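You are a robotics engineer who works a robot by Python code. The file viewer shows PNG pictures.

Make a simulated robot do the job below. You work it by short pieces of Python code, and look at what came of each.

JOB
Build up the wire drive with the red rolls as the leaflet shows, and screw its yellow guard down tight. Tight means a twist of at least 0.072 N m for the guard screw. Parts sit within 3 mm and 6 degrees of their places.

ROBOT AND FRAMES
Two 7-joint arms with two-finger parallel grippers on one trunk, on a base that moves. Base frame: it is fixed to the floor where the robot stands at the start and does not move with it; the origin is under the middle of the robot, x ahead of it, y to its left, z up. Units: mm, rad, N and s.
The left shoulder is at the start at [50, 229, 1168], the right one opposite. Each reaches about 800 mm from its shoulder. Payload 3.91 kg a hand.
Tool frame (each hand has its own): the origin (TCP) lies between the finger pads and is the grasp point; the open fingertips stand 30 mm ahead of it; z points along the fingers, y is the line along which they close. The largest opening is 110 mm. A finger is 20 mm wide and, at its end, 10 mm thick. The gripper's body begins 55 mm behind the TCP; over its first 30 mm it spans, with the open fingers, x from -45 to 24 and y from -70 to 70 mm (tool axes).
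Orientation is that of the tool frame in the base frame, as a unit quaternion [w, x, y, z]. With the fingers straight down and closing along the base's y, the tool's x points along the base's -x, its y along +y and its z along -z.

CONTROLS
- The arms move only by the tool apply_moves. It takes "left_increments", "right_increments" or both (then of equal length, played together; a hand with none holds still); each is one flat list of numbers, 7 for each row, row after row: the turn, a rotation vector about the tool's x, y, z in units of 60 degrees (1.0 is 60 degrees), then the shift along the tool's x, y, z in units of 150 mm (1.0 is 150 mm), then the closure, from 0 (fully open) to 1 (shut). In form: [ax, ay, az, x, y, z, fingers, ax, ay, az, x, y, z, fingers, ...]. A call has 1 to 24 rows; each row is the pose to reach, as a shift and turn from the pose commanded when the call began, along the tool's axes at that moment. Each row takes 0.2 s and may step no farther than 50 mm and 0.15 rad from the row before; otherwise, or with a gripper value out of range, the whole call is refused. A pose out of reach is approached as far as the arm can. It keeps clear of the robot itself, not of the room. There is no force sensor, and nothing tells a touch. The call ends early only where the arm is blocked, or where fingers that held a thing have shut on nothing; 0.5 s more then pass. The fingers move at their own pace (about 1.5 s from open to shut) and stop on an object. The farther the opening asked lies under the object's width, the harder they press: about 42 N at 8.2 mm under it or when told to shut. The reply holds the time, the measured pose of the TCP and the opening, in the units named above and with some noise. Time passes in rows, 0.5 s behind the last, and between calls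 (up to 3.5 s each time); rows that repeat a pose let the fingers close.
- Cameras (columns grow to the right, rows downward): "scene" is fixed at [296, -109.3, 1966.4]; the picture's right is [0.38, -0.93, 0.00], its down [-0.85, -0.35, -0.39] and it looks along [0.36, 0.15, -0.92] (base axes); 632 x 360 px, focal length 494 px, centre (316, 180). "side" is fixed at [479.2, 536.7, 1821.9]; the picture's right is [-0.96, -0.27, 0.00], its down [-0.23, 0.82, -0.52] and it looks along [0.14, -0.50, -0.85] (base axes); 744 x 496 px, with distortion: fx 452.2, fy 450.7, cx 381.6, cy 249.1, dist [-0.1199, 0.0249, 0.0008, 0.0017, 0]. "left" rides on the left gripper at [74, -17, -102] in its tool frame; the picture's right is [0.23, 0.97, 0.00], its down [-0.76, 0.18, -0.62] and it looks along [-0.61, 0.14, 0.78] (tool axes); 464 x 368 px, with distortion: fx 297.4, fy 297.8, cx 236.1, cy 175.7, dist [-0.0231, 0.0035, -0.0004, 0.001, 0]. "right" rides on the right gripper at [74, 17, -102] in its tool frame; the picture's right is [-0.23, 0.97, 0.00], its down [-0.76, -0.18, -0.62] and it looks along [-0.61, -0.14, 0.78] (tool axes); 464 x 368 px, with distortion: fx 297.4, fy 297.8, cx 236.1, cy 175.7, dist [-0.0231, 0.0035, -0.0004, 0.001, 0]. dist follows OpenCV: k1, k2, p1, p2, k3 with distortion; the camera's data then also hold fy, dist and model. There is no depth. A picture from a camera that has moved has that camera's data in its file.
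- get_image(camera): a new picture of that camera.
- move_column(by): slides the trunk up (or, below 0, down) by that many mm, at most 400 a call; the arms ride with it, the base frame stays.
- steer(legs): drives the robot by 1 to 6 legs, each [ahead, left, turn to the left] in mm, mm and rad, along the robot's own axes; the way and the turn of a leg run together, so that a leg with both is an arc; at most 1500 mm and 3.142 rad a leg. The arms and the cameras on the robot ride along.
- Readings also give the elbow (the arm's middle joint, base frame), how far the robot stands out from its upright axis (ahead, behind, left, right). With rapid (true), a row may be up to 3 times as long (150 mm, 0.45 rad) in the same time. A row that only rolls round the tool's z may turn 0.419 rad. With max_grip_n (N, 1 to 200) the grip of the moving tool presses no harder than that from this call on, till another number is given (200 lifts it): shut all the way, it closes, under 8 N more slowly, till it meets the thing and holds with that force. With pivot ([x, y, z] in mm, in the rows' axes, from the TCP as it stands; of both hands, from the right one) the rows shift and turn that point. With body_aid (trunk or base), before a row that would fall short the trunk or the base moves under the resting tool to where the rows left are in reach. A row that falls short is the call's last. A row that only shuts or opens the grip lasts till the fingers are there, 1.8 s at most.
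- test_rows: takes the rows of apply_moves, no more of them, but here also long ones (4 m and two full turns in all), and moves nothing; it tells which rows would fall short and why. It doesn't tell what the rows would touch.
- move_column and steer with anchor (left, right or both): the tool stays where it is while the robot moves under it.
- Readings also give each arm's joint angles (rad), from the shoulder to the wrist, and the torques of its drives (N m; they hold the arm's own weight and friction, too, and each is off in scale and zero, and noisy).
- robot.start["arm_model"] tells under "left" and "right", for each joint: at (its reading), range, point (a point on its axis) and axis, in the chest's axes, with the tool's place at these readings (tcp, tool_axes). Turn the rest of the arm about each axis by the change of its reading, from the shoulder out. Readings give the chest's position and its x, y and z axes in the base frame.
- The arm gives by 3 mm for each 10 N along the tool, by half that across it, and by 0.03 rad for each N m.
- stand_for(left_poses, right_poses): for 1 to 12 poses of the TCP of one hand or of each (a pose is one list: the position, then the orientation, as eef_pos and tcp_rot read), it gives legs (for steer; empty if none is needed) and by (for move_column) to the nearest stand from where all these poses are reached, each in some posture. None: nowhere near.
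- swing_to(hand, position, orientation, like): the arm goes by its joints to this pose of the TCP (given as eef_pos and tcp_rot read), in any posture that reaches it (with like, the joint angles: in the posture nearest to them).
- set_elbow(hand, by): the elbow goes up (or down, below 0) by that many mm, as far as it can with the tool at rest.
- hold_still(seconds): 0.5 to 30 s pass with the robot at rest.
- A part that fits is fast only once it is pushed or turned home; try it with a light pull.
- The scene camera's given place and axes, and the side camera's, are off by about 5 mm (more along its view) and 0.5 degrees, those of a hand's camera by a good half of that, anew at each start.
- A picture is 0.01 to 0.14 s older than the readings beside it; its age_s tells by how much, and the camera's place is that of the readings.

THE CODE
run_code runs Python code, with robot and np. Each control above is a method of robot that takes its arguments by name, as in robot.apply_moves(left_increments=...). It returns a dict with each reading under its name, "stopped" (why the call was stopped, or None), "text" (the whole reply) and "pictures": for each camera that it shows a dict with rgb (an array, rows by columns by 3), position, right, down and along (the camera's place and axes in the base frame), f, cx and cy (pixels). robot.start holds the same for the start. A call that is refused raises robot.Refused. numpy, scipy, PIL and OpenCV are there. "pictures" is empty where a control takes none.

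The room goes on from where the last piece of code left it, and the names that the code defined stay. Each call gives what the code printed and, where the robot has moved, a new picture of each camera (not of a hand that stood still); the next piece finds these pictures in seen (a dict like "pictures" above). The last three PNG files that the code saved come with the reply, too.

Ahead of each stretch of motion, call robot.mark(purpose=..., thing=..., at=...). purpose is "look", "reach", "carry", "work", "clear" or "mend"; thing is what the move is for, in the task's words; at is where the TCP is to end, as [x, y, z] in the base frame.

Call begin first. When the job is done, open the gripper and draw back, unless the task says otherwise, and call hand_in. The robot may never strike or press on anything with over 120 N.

Request:
begin()

```text
The code runs in /workdir/runs/start0.
clock: 0.0
left_eef_pos: [261.2, 120.7, 1231.2]
left_tcp_rot: [-0.001, 0.0, 1.0, 0.0]
left_width: 109.8
left_joint angles: [2.056, 0.621, -1.131, 2.065, -0.829, 1.946, -1.457]
left_joint torques: [7.09, -0.99, 3.75, -3.23, 0.07, -0.01, 0.0]
left_elbow: [279.4, 396.3, 1294.8]
right_eef_pos: [327.1, -132.7, 1184.2]
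right_tcp_rot: [-0.001, -0.001, 1.0, 0.001]
right_width: 109.8
right_joint angles: [1.81, 0.637, -1.103, 2.018, -1.093, 2.011, -1.604]
right_joint torques: [10.4, 0.19, 4.83, -2.46, 0.01, -0.18, 0.0]
right_elbow: [298.4, -400.8, 1241.9]
trunk travel left (down, up): [-388.0, 115.0]
robot x, y, heading: [-4.0, -4.4, 0.0]
stands out: [377.0, 295.0, 463.0, 468.0]
chest position: [-0.1, -0.4, 1167.8]
chest axes: [[1.0, 0.0, 0.0], [0.0, 1.0, 0.0], [0.0, 0.0, 1.0]]
at 0 s; pictures: scene, right, left, side
```

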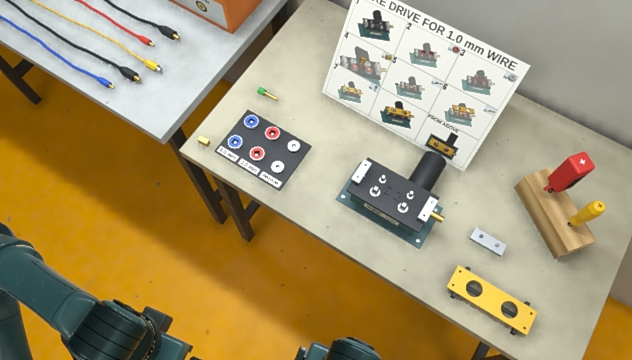

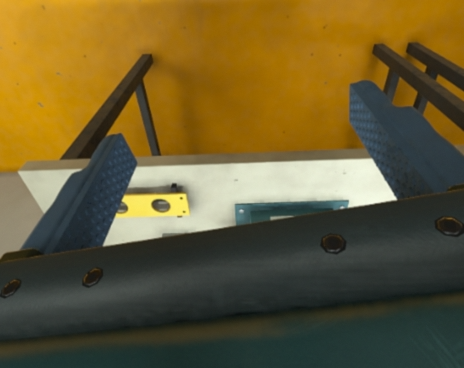

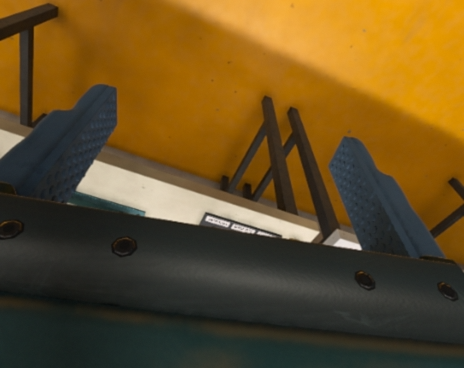

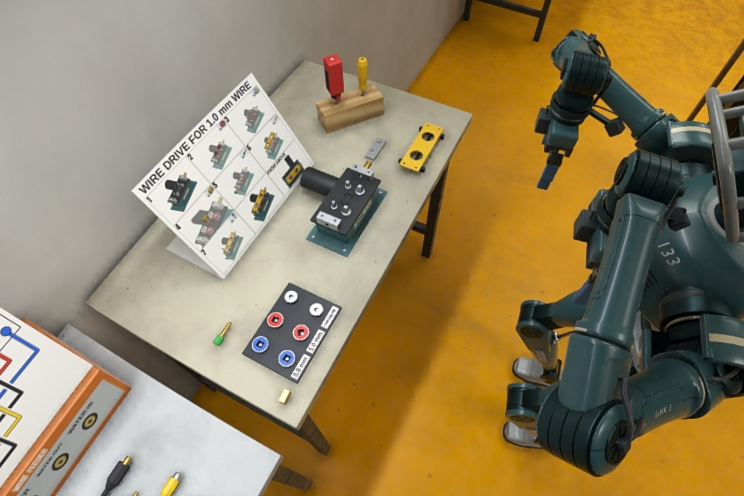

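```python
import cv2, json
from PIL import Image
print(robot.start.keys())
for k,v in robot.start.items():
    if k not in('pictures','text'): print(k, v)
P=robot.start['pictures']
for c in P:
    print(c,{k:v for k,v in P[c].items() if k!='rgb'})
def crop(p,box,s,name):
    im=Image.fromarray(np.asarray(p['rgb'] if isinstance(p,dict) else p).astype(np.uint8)).crop(box)
    im=im.resize((int(im.width*s),int(im.height*s)),Image.BICUBIC); im.save(name)
crop(P['scene'],(310,0,540,180),5,'a.png')
crop(P['side'],(125,65,325,285),5,'b.png')
```

```text
dict_keys(['stopped', 'text', 'clock', 'left_eef_pos', 'left_tcp_rot', 'left_width', 'left_joint angles', 'left_joint torques', 'left_elbow', 'right_eef_pos', 'right_tcp_rot', 'right_width', 'right_joint angles', 'right_joint torques', 'right_elbow', 'trunk travel left (down, up)', 'robot x, y, heading', 'stands out', 'chest position', 'chest axes', 'pictures', 'arm_model'])
stopped None
clock 0.0
left_eef_pos [261.2, 120.7, 1231.2]
left_tcp_rot [-0.001, 0.0, 1.0, 0.0]
left_width 109.8
left_joint angles [2.056, 0.621, -1.131, 2.065, -0.829, 1.946, -1.457]
left_joint torques [7.09, -0.99, 3.75, -3.23, 0.07, -0.01, 0.0]
left_elbow [279.4, 396.3, 1294.8]
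right_eef_pos [327.1, -132.7, 1184.2]
right_tcp_rot [-0.001, -0.001, 1.0, 0.001]
right_width 109.8
right_joint angles [1.81, 0.637, -1.103, 2.018, -1.093, 2.011, -1.604]
right_joint torques [10.4, 0.19, 4.83, -2.46, 0.01, -0.18, 0.0]
right_elbow [298.4, -400.8, 1241.9]
trunk travel left (down, up) [-388.0, 115.0]
robot x, y, heading [-4.0, -4.4, 0.0]
stands out [377.0, 295.0, 463.0, 468.0]
chest position [-0.1, -0.4, 1167.8]
chest axes [[1.0, 0.0, 0.0], [0.0, 1.0, 0.0], [0.0, 0.0, 1.0]]
arm_model {'left': {'at': [2.05582, 0.62099, -1.1315, 2.06455, -0.82886, 1.94657, -1.45683], 'range': [[-1.15192, 2.96706], [-0.40143, 2.56563], [-2.56563, 2.56563], [0.03491, 2.51327], [-2.86234, 2.86234], [-2.00713, 2.00713], [-3.00197, 3.00197]], 'point': [[50.0, 164.6, 0.0], [50.0, 229.0, 0.0], [116.9, 283.1, 35.3], [278.4, 394.6, 130.0], [283.5, 309.2, 177.9], [262.0, 120.7, 252.9], [262.0, 120.7, 197.9]], 'axis': [[0.0, -1.0, 0.0], [-0.4662, 0.0, 0.8847], [-0.7195, -0.5818, -0.3792], [0.6408, -0.3459, -0.6853], [0.1055, 0.9239, -0.3678], [0.9936, -0.1133, 0.0003], [-0.0002, 0.0008, 1.0]], 'slides': [False, False, False, False, False, False, False], 'tcp': [262.0, 120.6, 62.9], 'tool_axes': [[-1.0, -0.0003, -0.0002], [-0.0003, 1.0, -0.0008], [0.0002, -0.0008, -1.0]]}, 'right': {'at': [1.81026, 0.6367, -1.10252, 2.0183, -1.0917, 2.00992, -1.60308], 'range': [[-1.15192, 2.96706], [-0.40143, 2.56563], [-2.56563, 2.56563], [0.03491, 2.51327], [-2.86234, 2.86234], [-2.00713, 2.00713], [-3.00197, 3.00197]], 'point': [[50.0, -164.6, 0.0], [50.0, -229.0, 0.0], [122.6, -284.3, 17.7], [300.3, -398.9, 70.4], [320.8, -316.7, 119.7], [327.0, -132.2, 206.6], [326.9, -132.1, 151.6]], 'axis': [[0.0, -1.0, 0.0], [0.2373, 0.0, -0.9714], [0.7811, -0.5945, 0.1908], [-0.4724, -0.3629, 0.8032], [0.0301, 0.9041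, 0.4262], [-0.9995, 0.0328, 0.0009], [-0.0009, 0.0012, -1.0]], 'slides': [False, False, False, False, False, False, False], 'tcp': [326.8, -132.0, 16.6], 'tool_axes': [[-1.0, 0.0005, 0.0009], [0.0005, 1.0, 0.0012], [-0.0009, 0.0012, -1.0]]}}
scene {'position': array([ 296. , -109.3, 1966.4]), 'right': array([ 0.376 , -0.9266,  0.    ]), 'down': array([-0.8524, -0.3458, -0.3923]), 'along': array([ 0.3635,  0.1475, -0.9198]), 'f': 494.5, 'cx': 316.0, 'cy': 180.0, 'age_s': 0.058}
right {'position': array([ 254.1, -115.9, 1285.8]), 'right': array([2.278e-01, 9.737e-01, 9.000e-04]), 'down': array([ 0.762 , -0.1788,  0.6224]), 'along': array([ 0.6062, -0.1411, -0.7827]), 'f': 297.4, 'cx': 236.1, 'cy': 175.7, 'fy': 297.8, 'dist': array([-0.0231,  0.0035, -0.0004,  0.001 ,  0.    ]), 'model': 'radial', 'age_s': 0.043}
left {'position': array([ 189. ,  102. , 1333.1]), 'right': array([-2.281e-01,  9.737e-01,  6.000e-04]), 'down': array([0.7608, 0.1779, 0.624 ]), 'along': array([ 0.6075,  0.1428, -0.7814]), 'f': 297.4, 'cx': 236.1, 'cy': 175.7, 'fy': 297.8, 'dist': array([-0.0231,  0.0035, -0.0004,  0.001 ,  0.    ]), 'model': 'radial', 'age_s': 0.035}
side {'position': array([ 479.2,  536.7, 1821.9]), 'right': array([-0.9627, -0.2704,  0.    ]), 'down': array([-0.2307,  0.8214, -0.5216]), 'along': array([ 0.141 , -0.5021, -0.8532]), 'f': 452.2, 'cx': 381.6, 'cy': 249.1, 'fy': 450.7, 'dist': array([-0.1199,  0.0249,  0.0008,  0.0017,  0.    ]), 'model': 'radial', 'age_s': 0.057}
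at 0 s; pictures: a.png, b.png
```

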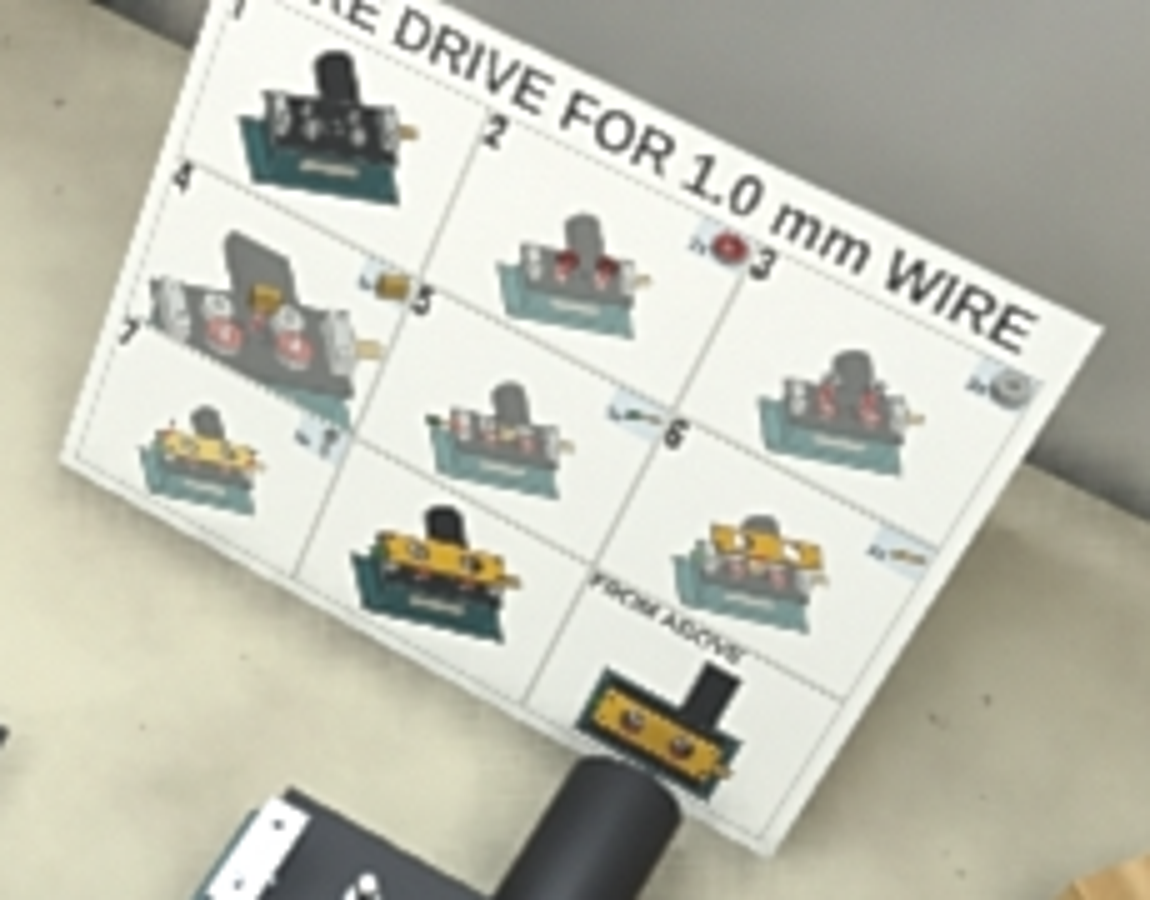

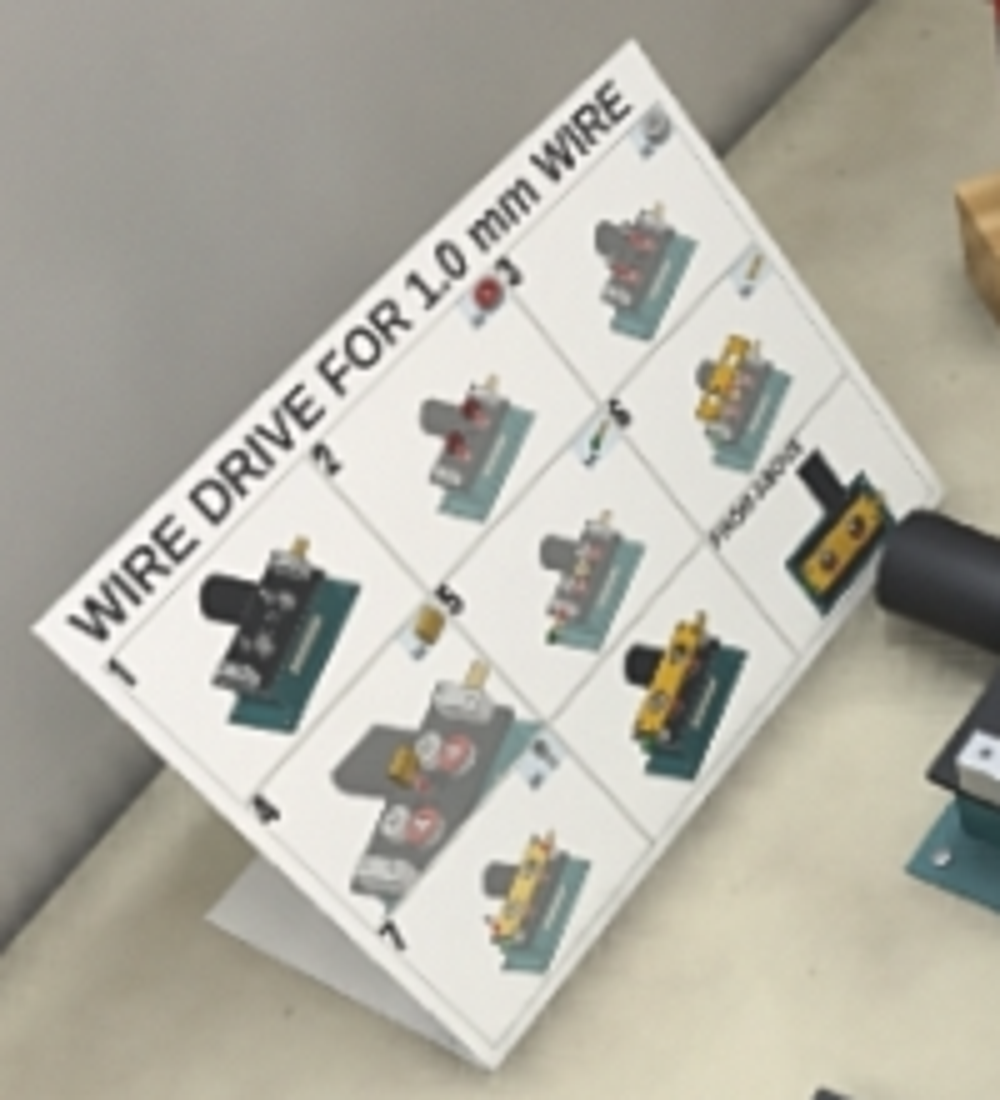

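```python
def avg(cam,n=8):
    ims=[]
    for i in range(n):
        r=robot.get_image(camera=cam); p=r['pictures'][cam]; ims.append(np.asarray(p['rgb']).astype(float))
    p=dict(p); p['rgb']=np.mean(ims,0); p['all']=ims
    return p
SC=avg('scene'); SD=avg('side')
print(np.std(SC['all'],0).mean(), np.std(SD['all'],0).mean())
r=robot.get_image(camera='scene'); print(r['text'])
crop(SC,(325,135,625,345),4.5,'a.png')
crop(SD,(285,45,465,270),5,'b.png')
crop(SD,(200,270,350,415),7,'c.png')
```

```text
0.7196012166356291 0.6896030023735825
taken
at 0 s; pictures: a.png, b.png, c.png
```

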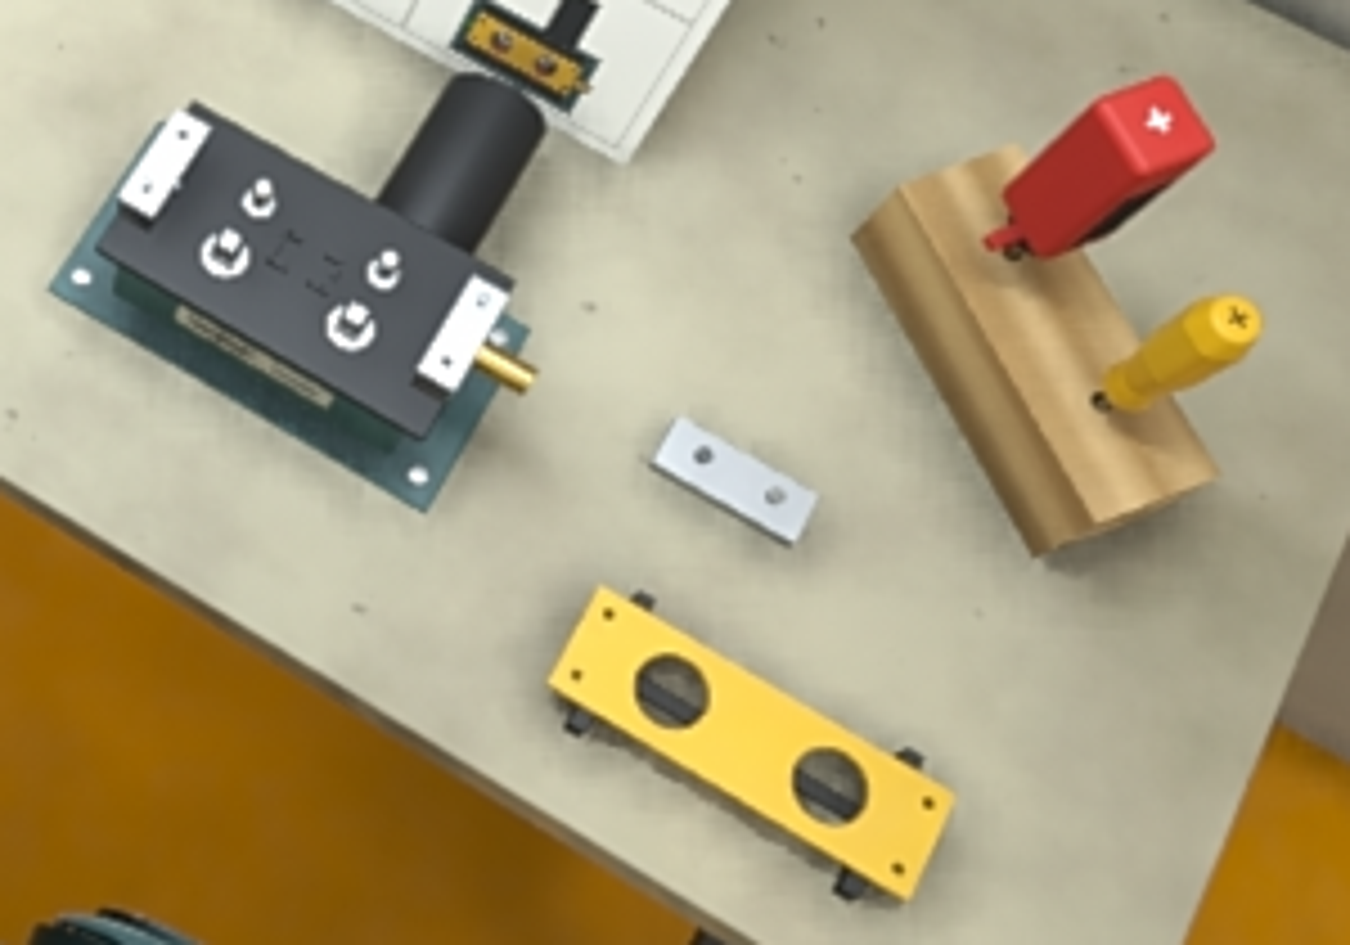

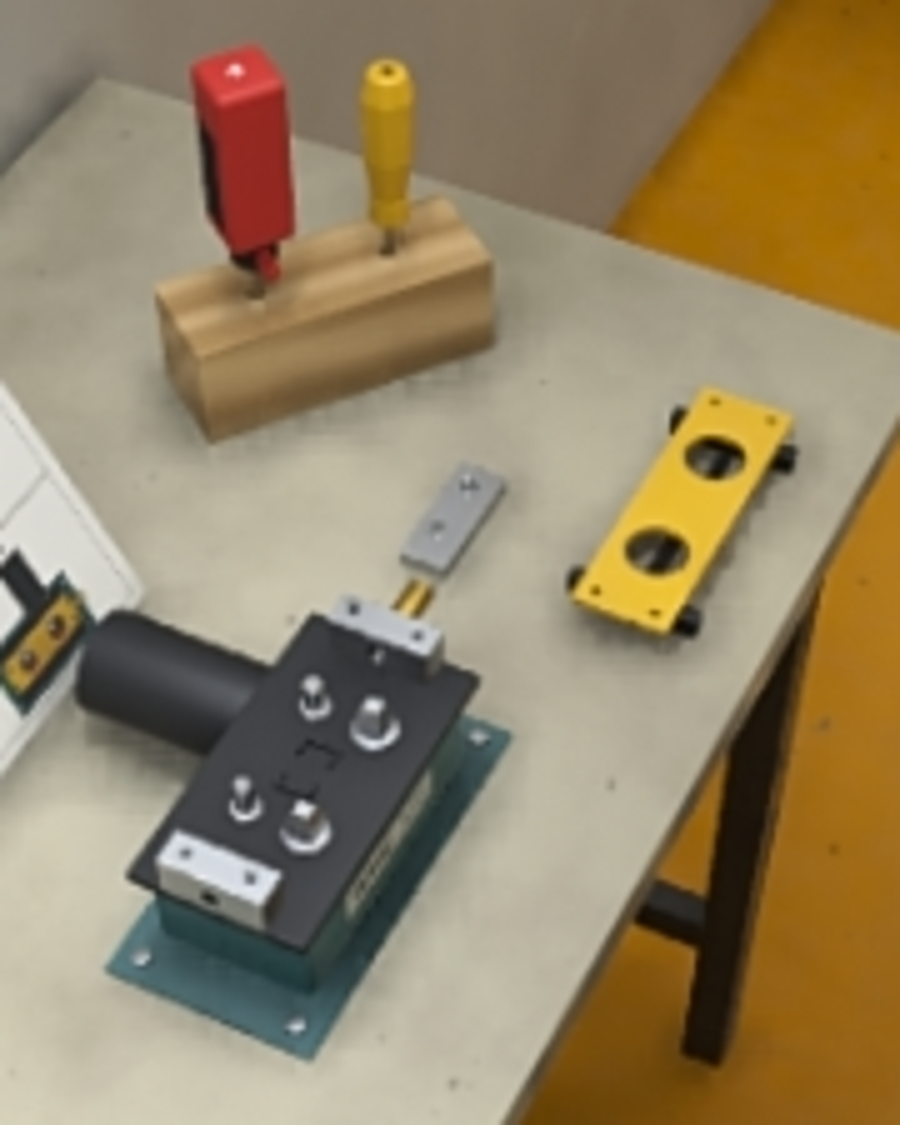

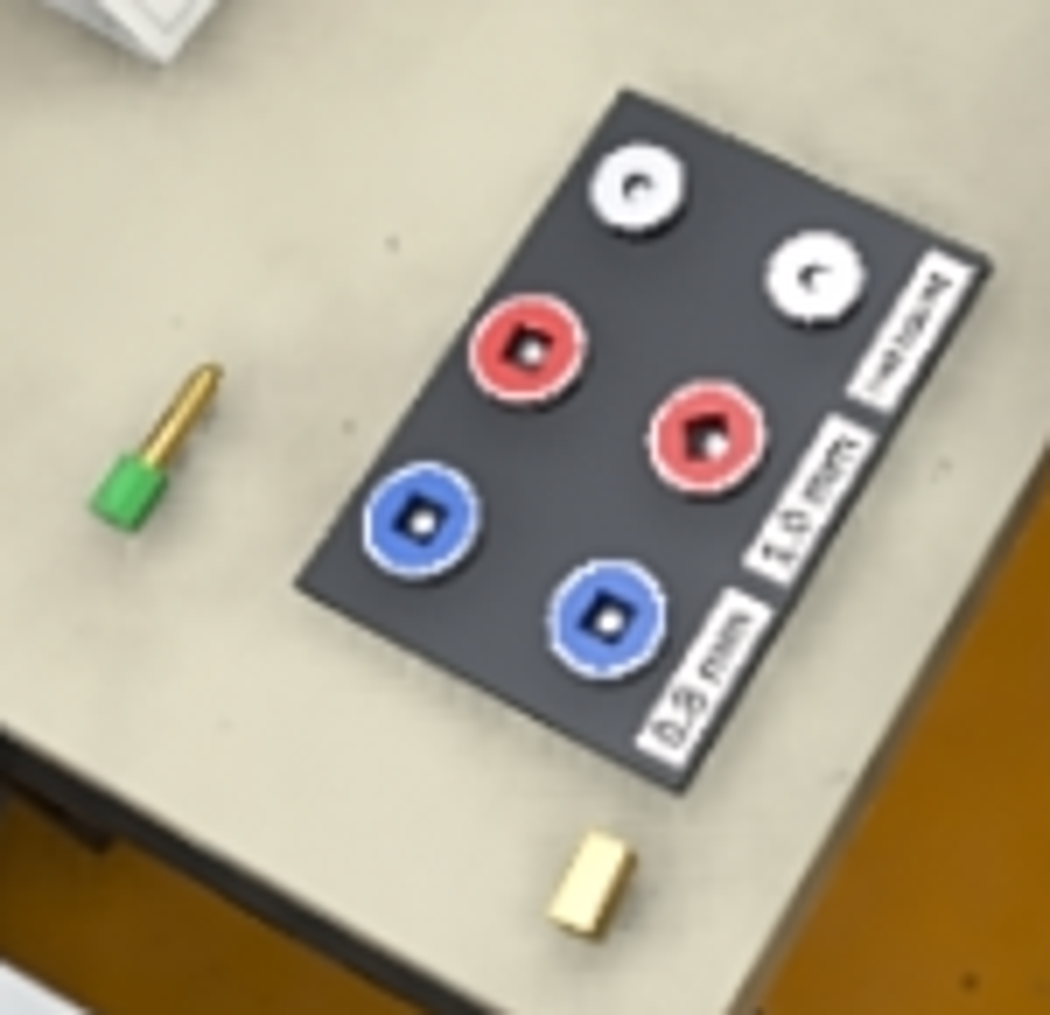

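```python
from scipy.spatial.transform import Rotation as Rot
from scipy.optimize import least_squares
np.set_printoptions(precision=2,suppress=True,linewidth=150)
def camRK(p):
    R=np.array([p['right'],p['down'],p['along']],float)
    U,_,Vt=np.linalg.svd(R); R=U@Vt
    K=np.array([[p['f'],0,p['cx']],[0,p.get('fy',p['f']),p['cy']],[0,0,1.]])
    d=np.array(p.get('dist',np.zeros(5)),float)
    return R,K,d
def ray(p,uv):
    R,K,d=camRK(p)
    n=cv2.undistortPointsIter(np.array([[uv]],float),K,d,None,None,(3,50,1e-9))[0,0]
    v=R.T@np.array([n[0],n[1],1.]); return np.array(p['position'],float),v/np.linalg.norm(v)
def proj(p,X):
    R,K,d=camRK(p); X=np.atleast_2d(np.array(X,float))
    Xc=(X-np.array(p['position']))@R.T
    uv,_=cv2.projectPoints(Xc,np.zeros(3),np.zeros(3),K,d); return uv[:,0,:]
def onz(p,uv,z):
    o,v=ray(p,uv); return o+v*(z-o[2])/v[2]
def tri(obs):
    A=np.zeros((3,3));b=np.zeros(3);rs=[]
    for p,uv in obs:
        o,v=ray(p,uv); M=np.eye(3)-np.outer(v,v); A+=M;b+=M@o;rs.append((o,M))
    X=np.linalg.solve(A,b); return X,np.array([np.linalg.norm(M@(X-o)) for o,M in rs])
def u(box,s,x,y): return (box[0]+x/s-0.5,box[1]+y/s-0.5)
A_=lambda x,y:u((325,135),4.5,x,y); B_=lambda x,y:u((285,45),5,x,y); C_=lambda x,y:u((200,270),7,x,y)
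pts={'base_nl':(A_(50,290),B_(311,1059)),'base_nr':(A_(424,513),B_(512,736)),
'bolt_nl':(A_(81,276),B_(296,1025)),'bolt_nr':(A_(418,475),B_(479,737)),
'top_nl':(A_(97,249),B_(305,950)),'top_nr':(A_(421,436),B_(480,677)),'top_fl':(A_(195,101),B_(128,880)),
'hole_fl':(A_(183,134),B_(186,853)),'hole_nl':(A_(147,188),B_(251,878)),'hole_fr':(A_(483,299),B_(353,608)),'hole_nr':(A_(447,361),B_(418,635)),
'sq_l':(A_(229,240),B_(304,812)),'sq_r':(A_(355,312),B_(374,707)),'pin_l':(A_(263,187),B_(242,783)),'pin_r':(A_(390,257),B_(313,682)),
'g_fl':(A_(608,613),B_(595,590)),'g_nl':(A_(576,675),B_(655,612)),'g_fr':(A_(928,803),B_(714,401)),'g_nr':(A_(898,868),B_(771,420)),
'scr_l':(A_(704,455),B_(437,528)),'scr_r':(A_(776,495),B_(469,485)),
'red_top':(A_(1159,120),B_(235,70)),'yel_top':(A_(1238,318),B_(387,70)),'yel_hole':(A_(1101,402),B_(388,250)),'red_hole':(A_(1014,252),B_(256,293))}
W={}
for k,(a,b) in pts.items():
    X,e=tri([(SC,a),(SD,b)]); W[k]=X; print(k,X,e)
crop(SC,(185,75,325,200),7,'a.png')
```

```text
base_nl [715.23   7.12 844.55] [4.11 4.11]
base_nr [ 671.96 -216.85  847.99] [4.36 4.36]
bolt_nl [726.83  -6.12 851.13] [4.33 4.33]
bolt_nr [ 688.22 -207.36  853.16] [4.18 4.18]
top_nl [720.54 -13.97 911.28] [4.11 4.11]
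top_nr [ 685.08 -197.1   916.75] [3.7 3.7]
top_fl [819.29 -31.68 908.53] [3.52 3.52]
hole_fl [785.39 -34.69 939.12] [4.42 4.42]
hole_nl [749.84 -28.24 940.49] [4.55 4.55]
hole_fr [ 754.12 -202.01  943.74] [4.07 4.07]
hole_nr [ 717.36 -195.35  941.47] [3.89 3.89]
sq_l [739.78 -75.67 936.09] [3.85 3.85]
sq_r [ 725.79 -146.    938.66] [3.8 3.8]
pin_l [773.1  -82.12 938.92] [4.6 4.6]
pin_r [ 760.18 -153.04  938.94] [3.96 3.96]
g_fl [ 650.74 -315.21  868.36] [4.39 4.39]
g_nl [ 614.78 -308.97  867.87] [4.1 4.1]
g_fr [ 619.18 -482.92  868.88] [4.51 4.51]
g_nr [ 583.21 -475.86  869.7 ] [4.05 4.05]
scr_l [ 750.15 -339.41  865.46] [4.91 4.91]
scr_r [ 742.92 -378.92  864.5 ] [4.19 4.19]
red_top [ 890.62 -443.26 1076.04] [5.01 5.01]
yel_top [ 825.09 -503.49 1047.31] [4.5 4.5]
yel_hole [ 828.19 -502.76  919.96] [5. 5.]
red_hole [ 893.23 -447.54  917.4 ] [5.2 5.2]
at 0 s; pictures: a.png
```

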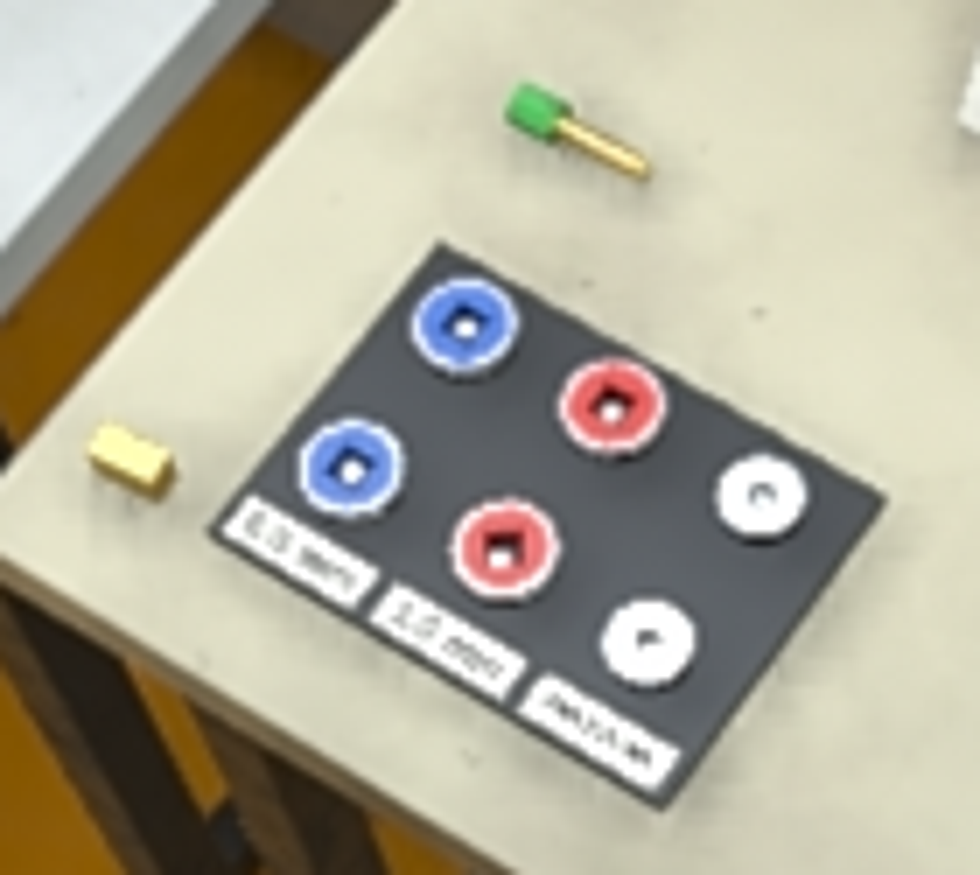

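```python
D_=lambda x,y:u((185,75),7,x,y)
L1=lambda x,y:u((310,0),5,x,y); L2=lambda x,y:u((125,65),5,x,y)
pts2={'red_f':(D_(612,405),C_(527,348)),'red_n':(D_(505,549),C_(707,436)),'blue_f':(D_(465,325),C_(421,519)),'blue_n':(D_(351,467),C_(607,618)),
'wh_f':(D_(762,495),C_(637,186)),'wh_n':(D_(648,642),C_(815,276)),'brass':(D_(131,452),C_(590,880)),'green':(D_(538,110),C_(128,492)),'tip':(D_(650,171),C_(215,366)),
'brd_fl':(D_(440,241),C_(294,583)),'brd_nl':(D_(207,531),C_(681,794)),'brd_nr':(D_(663,809),C_(992,262)),'brd_fr':(D_(888,497),C_(623,88)),
'lf_tr':(L1(1104,326),L2(634,38)),'lf_br':(L1(768,855),L2(945,497)),'lf_bl':(L1(60,460),L2(494,1068)),
'tab_nl':((178.5,150),(297,430))}
for k,(a,b) in pts2.items():
    X,e=tri([(SC,a),(SD,b)]); W[k]=X; print(k,X,e)
print(onz(SD,(472,114),848),onz(SD,(305,61),848),onz(SD,(87,302),848))
W['lf_tl']=W['lf_tr']+W['lf_bl']-W['lf_br']
def rect(p,c4,w,h,name):
    R,K,d=camRK(p)
    n=cv2.undistortPoints(np.array([c4],float),K,d)[:,0,:] if False else np.array([cv2.undistortPoints(np.array([[c]],float),K,d)[0,0] for c in c4])
    H=cv2.getPerspectiveTransform(np.float32([[0,0],[w,0],[w,h],[0,h]]),np.float32(n))
    g=np.stack(np.meshgrid(np.arange(w),np.arange(h)),-1).reshape(-1,2)
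    q=np.c_[g,np.ones(len(g))]@H.T; q/=q[:,2:]
    uv=cv2.projectPoints(q,np.zeros(3),np.zeros(3),K,d)[0].reshape(h,w,2).astype(np.float32)
    im=cv2.remap(np.asarray(p['rgb']).astype(np.float32),uv[...,0],uv[...,1],cv2.INTER_LANCZOS4)
    Image.fromarray(np.clip(im,0,255).astype(np.uint8)).save(name)
rect(SD,[L2(30,627),L2(634,38),L2(945,497),L2(494,1068)],1300,1000,'a.png')
```

```text
red_f [818.2  220.82 860.23] [4.92 4.92]
red_n [750.79 232.55 859.22] [4.61 4.61]
blue_f [829.24 284.94 858.56] [5.04 5.04]
blue_n [760.23 298.22 857.94] [4.5 4.5]
wh_f [804.66 155.88 860.72] [4.83 4.83]
wh_n [735.92 170.2  860.59] [4.51 4.51]
brass [736.76 376.05 854.28] [4.03 4.03]
green [929.06 302.14 850.23] [5.32 5.32]
tip [921.43 252.47 847.65] [5.1 5.1]
brd_fl [864.97 313.59 845.75] [5.36 5.36]
brd_nl [722.6  340.82 842.55] [3.75 3.75]
brd_nr [684.68 143.11 845.58] [4.16 4.16]
brd_fr [827.78 116.56 846.77] [5.1 5.1]
lf_tr [1045.43 -287.94 1117.21] [4.54 4.54]
lf_br [ 902.85 -258.91  848.44] [3.8 3.8]
lf_bl [986.62 152.46 849.39] [5.73 5.73]
tab_nl [692.66 432.14 827.56] [1.74 1.74]
[ 501.69 -595.4   848.  ] [1109.73 -711.57  848.  ] [1303.82  309.85  848.  ]
at 0 s; pictures: a.png
```

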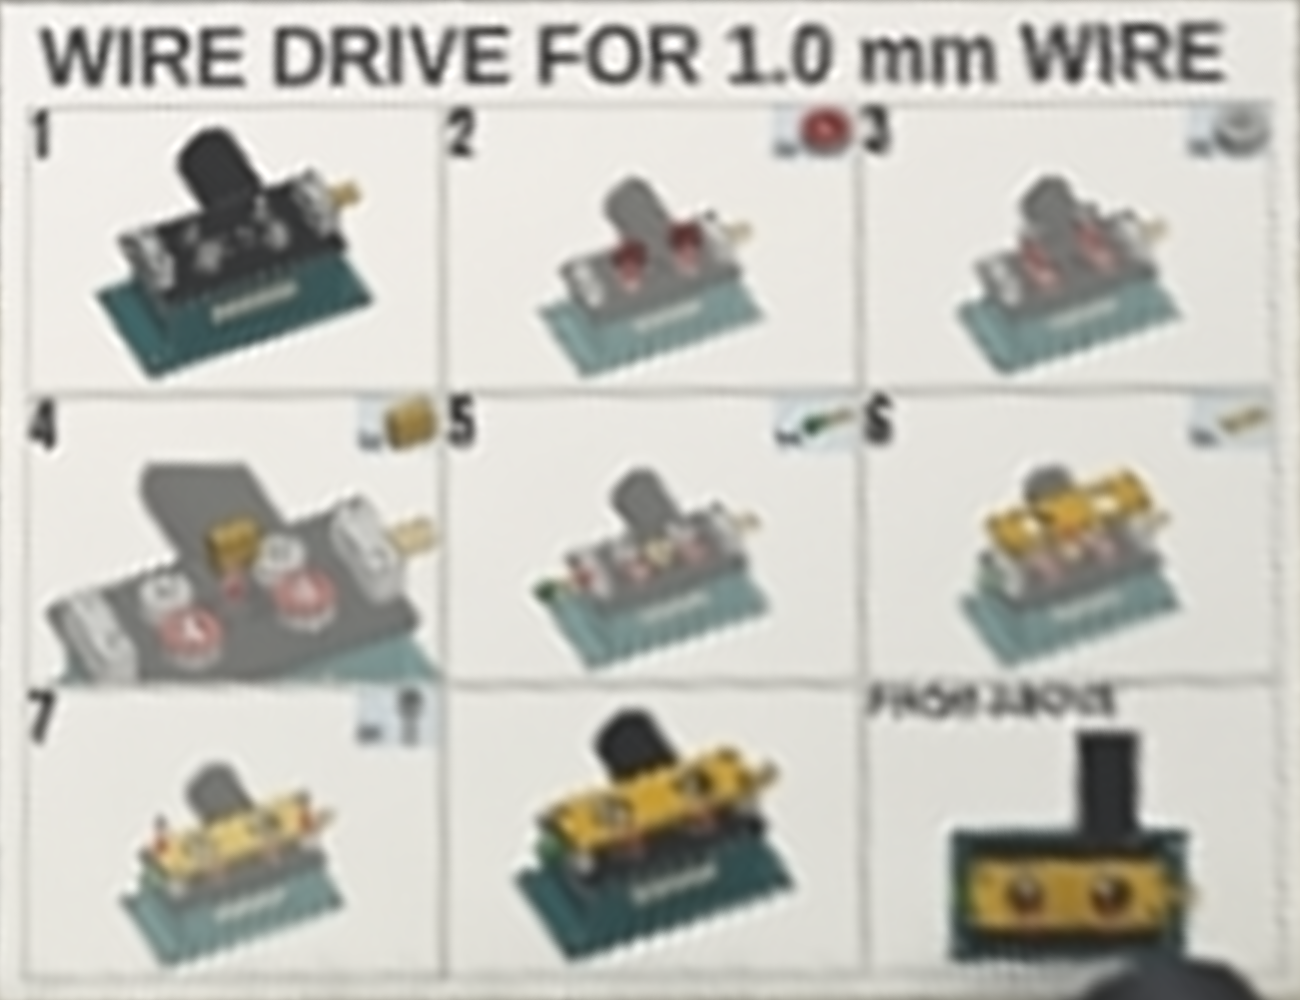

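```python
print('feet',onz(SD,(504,432),30),onz(SD,(513,368),30))
for z in (300,400,500,600): print('knee',z,onz(SD,(507,402),z),onz(SD,(519,312),z))
for z in (800,900,1000): print('hip',z,onz(SD,(585,300),z))
TH=-0.187; D0=np.array([750.,-115,0])
def Rz(a): return Rot.from_rotvec([0,0,a]).as_matrix()
def T2B(p): return D0+Rz(TH)@np.array(p,float)
def B2T(p): return Rz(TH).T@(np.array(p,float)-D0)
RD=np.diag([-1.,1,-1])
def Rdown(yaw): return Rz(yaw)@RD
def q_of(R):
    q=Rot.from_matrix(R).as_quat(); return [float(q[3]),float(q[0]),float(q[1]),float(q[2])]
def R_of(q): return Rot.from_quat([q[1],q[2],q[3],q[0]]).as_matrix()
def pose(p,yaw): return [float(x) for x in p]+q_of(Rdown(yaw))
for k in W: print(k,B2T(W[k]))
lp=[pose(W['red_f']+[0,0,20],TH),pose(W['brass']+[0,0,25],TH-1.57),pose(W['green']+[0,0,25],TH-1.57),pose(W['pin_r']+[0,0,20],TH),pose(T2B([0,140,950]),TH-1.57)]
rp=[pose(T2B([-78,-301,885]),TH+1.57),pose(W['red_top']+[0,0,-30],TH),pose(W['red_top']+[0,0,50],TH),pose(W['yel_top']+[0,0,50],TH),pose(W['hole_fl']+[0,0,210],TH),pose(W['hole_nr']+[0,0,210],TH)]
print(robot.stand_for(left_poses=lp,right_poses=rp)['text'])
crop(SD,(480,20,744,490),2.5,'a.png')
```

```text
feet [106.77 143.63  30.  ] [ 108.96 -115.84   30.  ]
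knee 300 [167.99 103.91 300.  ] [ 171.36 -233.89  300.  ]
knee 400 [188.43 132.35 400.  ] [ 191.59 -183.26  400.  ]
knee 500 [208.88 160.79 500.  ] [ 211.82 -132.62  500.  ]
knee 600 [229.33 189.22 600.  ] [232.04 -81.99 600.  ]
hip 800 [111.2  -58.18 800.  ]
hip 900 [147.21   0.03 900.  ]
hip 1000 [ 183.22   58.24 1000.  ]
base_nl [-56.86 113.52 844.55]
base_nr [ -57.75 -114.58  847.99]
bolt_nl [-43.01 102.67 851.13]
bolt_nr [ -43.53 -102.24  853.16]
top_nl [-47.73  93.79 911.28]
top_nr [-48.53 -92.74 916.75]
top_fl [ 52.59  94.75 908.53]
hole_fl [ 19.84  85.49 939.12]
hole_nl [-16.29  85.22 940.49]
hole_fr [ 20.23 -84.73 943.74]
hole_nr [-17.14 -85.01 941.47]
sq_l [-17.36  36.74 936.09]
sq_r [-18.02 -34.96 938.66]
pin_l [ 16.59  36.6  938.92]
pin_r [ 17.07 -35.48 938.94]
g_fl [ -60.31 -215.18  868.36]
g_nl [ -96.8  -215.72  867.87]
g_fr [ -60.14 -385.83  868.88]
g_nr [ -96.79 -385.58  869.7 ]
scr_l [  41.87 -220.47  865.46]
scr_r [  42.11 -260.64  864.5 ]
red_top [ 199.19 -296.39 1076.04]
yel_top [ 146.01 -367.76 1047.31]
yel_hole [ 148.92 -366.46  919.96]
red_hole [ 202.55 -300.11  917.4 ]
red_f [  4.58 342.64 860.23]
red_n [-63.84 341.64 859.22]
blue_f [  3.5  407.7  858.56]
blue_n [-66.78 407.92 857.94]
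wh_f [  3.35 276.32 860.72]
wh_n [-66.86 277.61 860.59]
brass [-104.3   480.03  854.28]
green [ 98.39 443.16 850.23]
tip [100.13 392.93 847.65]
brd_fl [ 33.28 442.49 845.75]
brd_nl [-111.66  442.78  842.55]
brd_nr [-112.17  241.47  845.58]
brd_fr [ 33.37 241.98 846.77]
lf_tr [ 322.43 -115.01 1117.21]
lf_br [ 176.94 -112.98  848.44]
lf_bl [182.77 306.79 849.39]
tab_nl [-158.06  526.94  827.56]
lf_tl [ 328.27  304.77 1118.16]
legs: [[375.0, -75.0, 0.0]]
by: 0.0
at 0 s; pictures: scene, side, a.png
```

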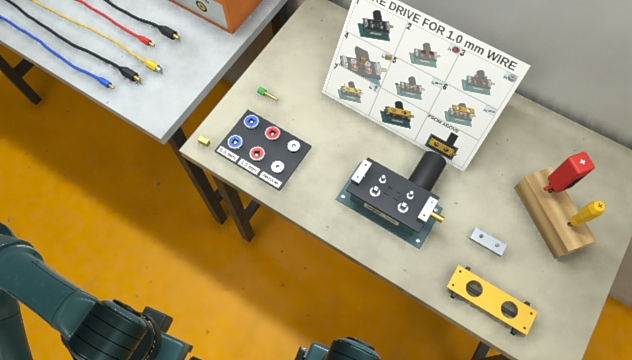

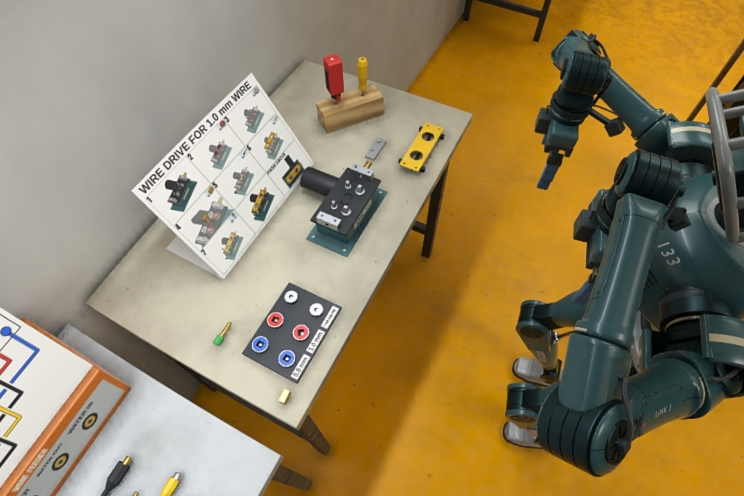

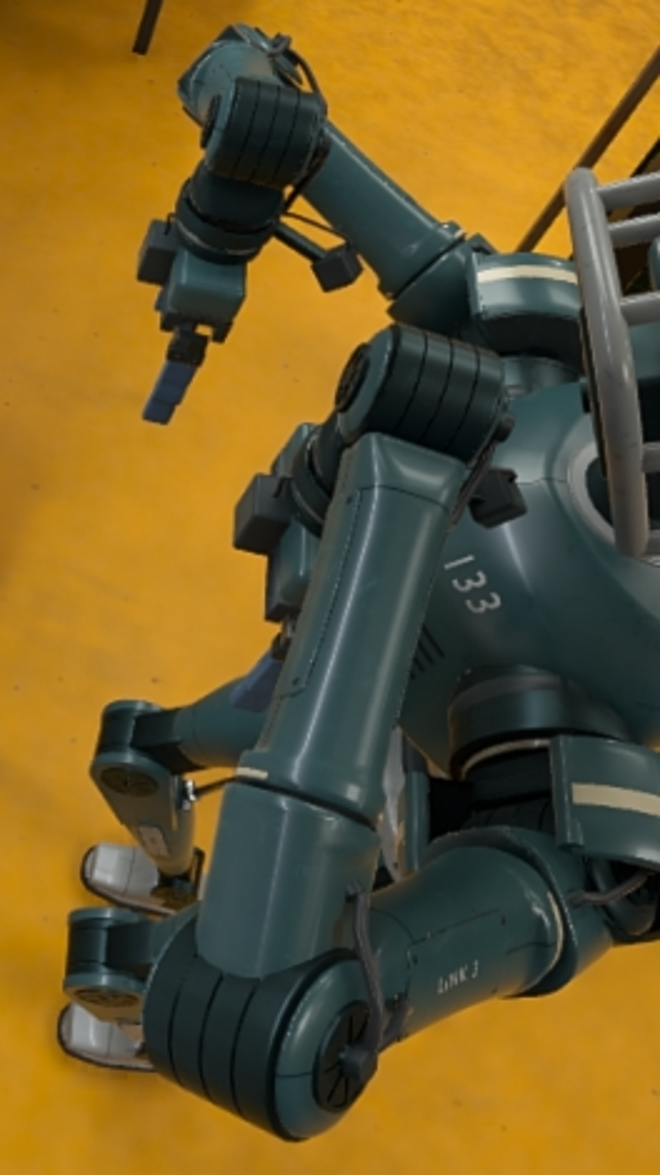

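```python
tgt=T2B([-410,-5,0]); print(tgt)
v=Rz(-TH/2)@tgt
robot.mark(purpose='reach',thing='red rolls and wire drive',at=[float(x) for x in T2B([-149,116,1231])])
r=robot.steer(legs=[[float(v[0]),float(v[1]),TH]]); print(r['text'])
```

```text
[346.22 -43.69   0.  ]
clock: 2.6
left_eef_pos: [630.6, 26.7, 1230.8]
left_tcp_rot: [0.0, 0.091, 0.996, -0.001]
left_width: 109.8
left_joint angles: [2.056, 0.621, -1.131, 2.065, -0.829, 1.946, -1.457]
left_joint torques: [7.28, -0.57, 3.73, -3.26, 0.06, -0.01, -0.01]
left_elbow: [697.2, 295.9, 1299.4]
right_eef_pos: [648.3, -231.1, 1186.1]
right_tcp_rot: [-0.001, 0.09, 0.996, 0.001]
right_width: 109.8
right_joint angles: [1.81, 0.637, -1.103, 2.018, -1.093, 2.011, -1.602]
right_joint torques: [10.6, 0.22, 4.81, -2.39, -0.06, -0.09, -0.02]
right_elbow: [575.0, -493.7, 1239.0]
trunk travel left (down, up): [-388.0, 115.0]
robot x, y, heading: [349.9, -44.3, -0.181]
stands out: [378.0, 295.0, 463.0, 468.0]
chest position: [350.6, -43.4, 1167.5]
chest axes: [[0.9837, -0.1797, -0.0002], [0.1797, 0.9837, 0.0], [0.0002, 0.0, 1.0]]
at 3 s; pictures: scene, right, left, side
```

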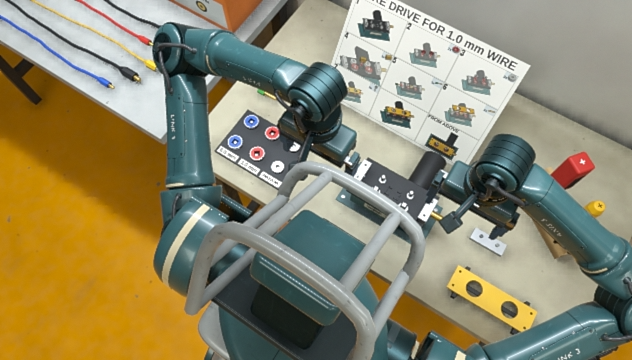

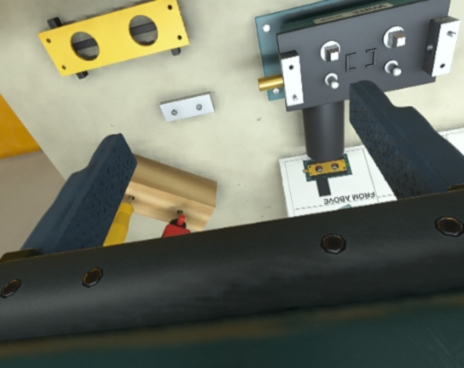

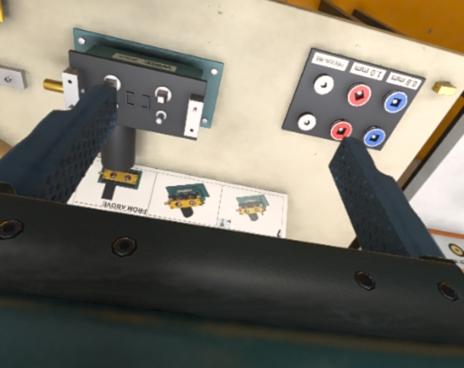

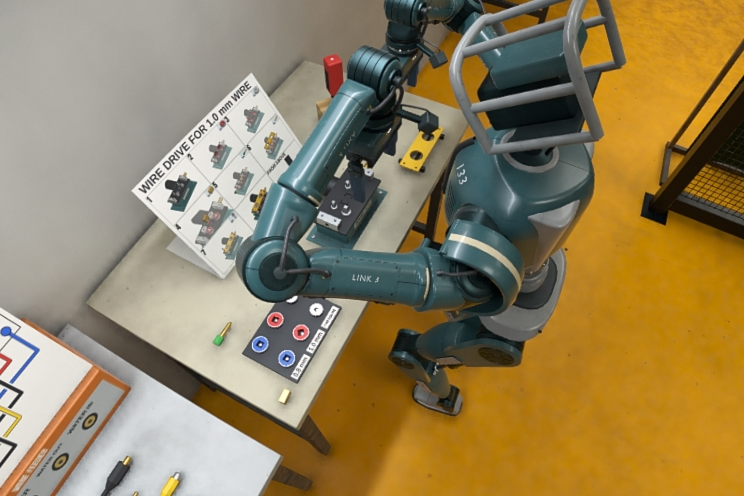

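```python
VIEWS={}
def snap(cam,name=None,n=10):
    ps=[robot.get_image(camera=cam)['pictures'][cam] for i in range(n)]
    p=dict(ps[-1]); p['rgb']=np.mean([np.asarray(q['rgb']).astype(float) for q in ps],0)
    for k in('position','right','down','along'): p[k]=np.mean([q[k] for q in ps],0)
    p['sd']=(np.std([q['position'] for q in ps],0),np.std([q['along'] for q in ps],0)*1000); p['cam']=cam
    if name: VIEWS[name]=p
    return p
VIEWS['SC']=SC;SC['cam']='scene';VIEWS['SD']=SD;SD['cam']='side'
L0=snap('left','L0');R0=snap('right','R0')
print(L0['sd'],R0['sd'],L0['position'],R0['position'],r['pictures'].keys(), seen['left']['position'])
print(robot.get_image(camera='left').keys())
crop(R0,(240,0,464,130),6,'a.png'); crop(L0,(30,15,240,150),6,'b.png'); crop(L0,(274,35,464,165),7,'c.png')
```

```text
(array([0., 0., 0.]), array([0., 0., 0.])) (array([0., 0., 0.]), array([0., 0., 0.])) [ 555.4   22.6 1332.9] [ 578.7 -202.6 1287.2] dict_keys([]) [ 555.4   22.6 1332.9]
dict_keys(['stopped', 'text', 'taken', 'pictures'])
at 3 s; pictures: a.png, b.png, c.png
```

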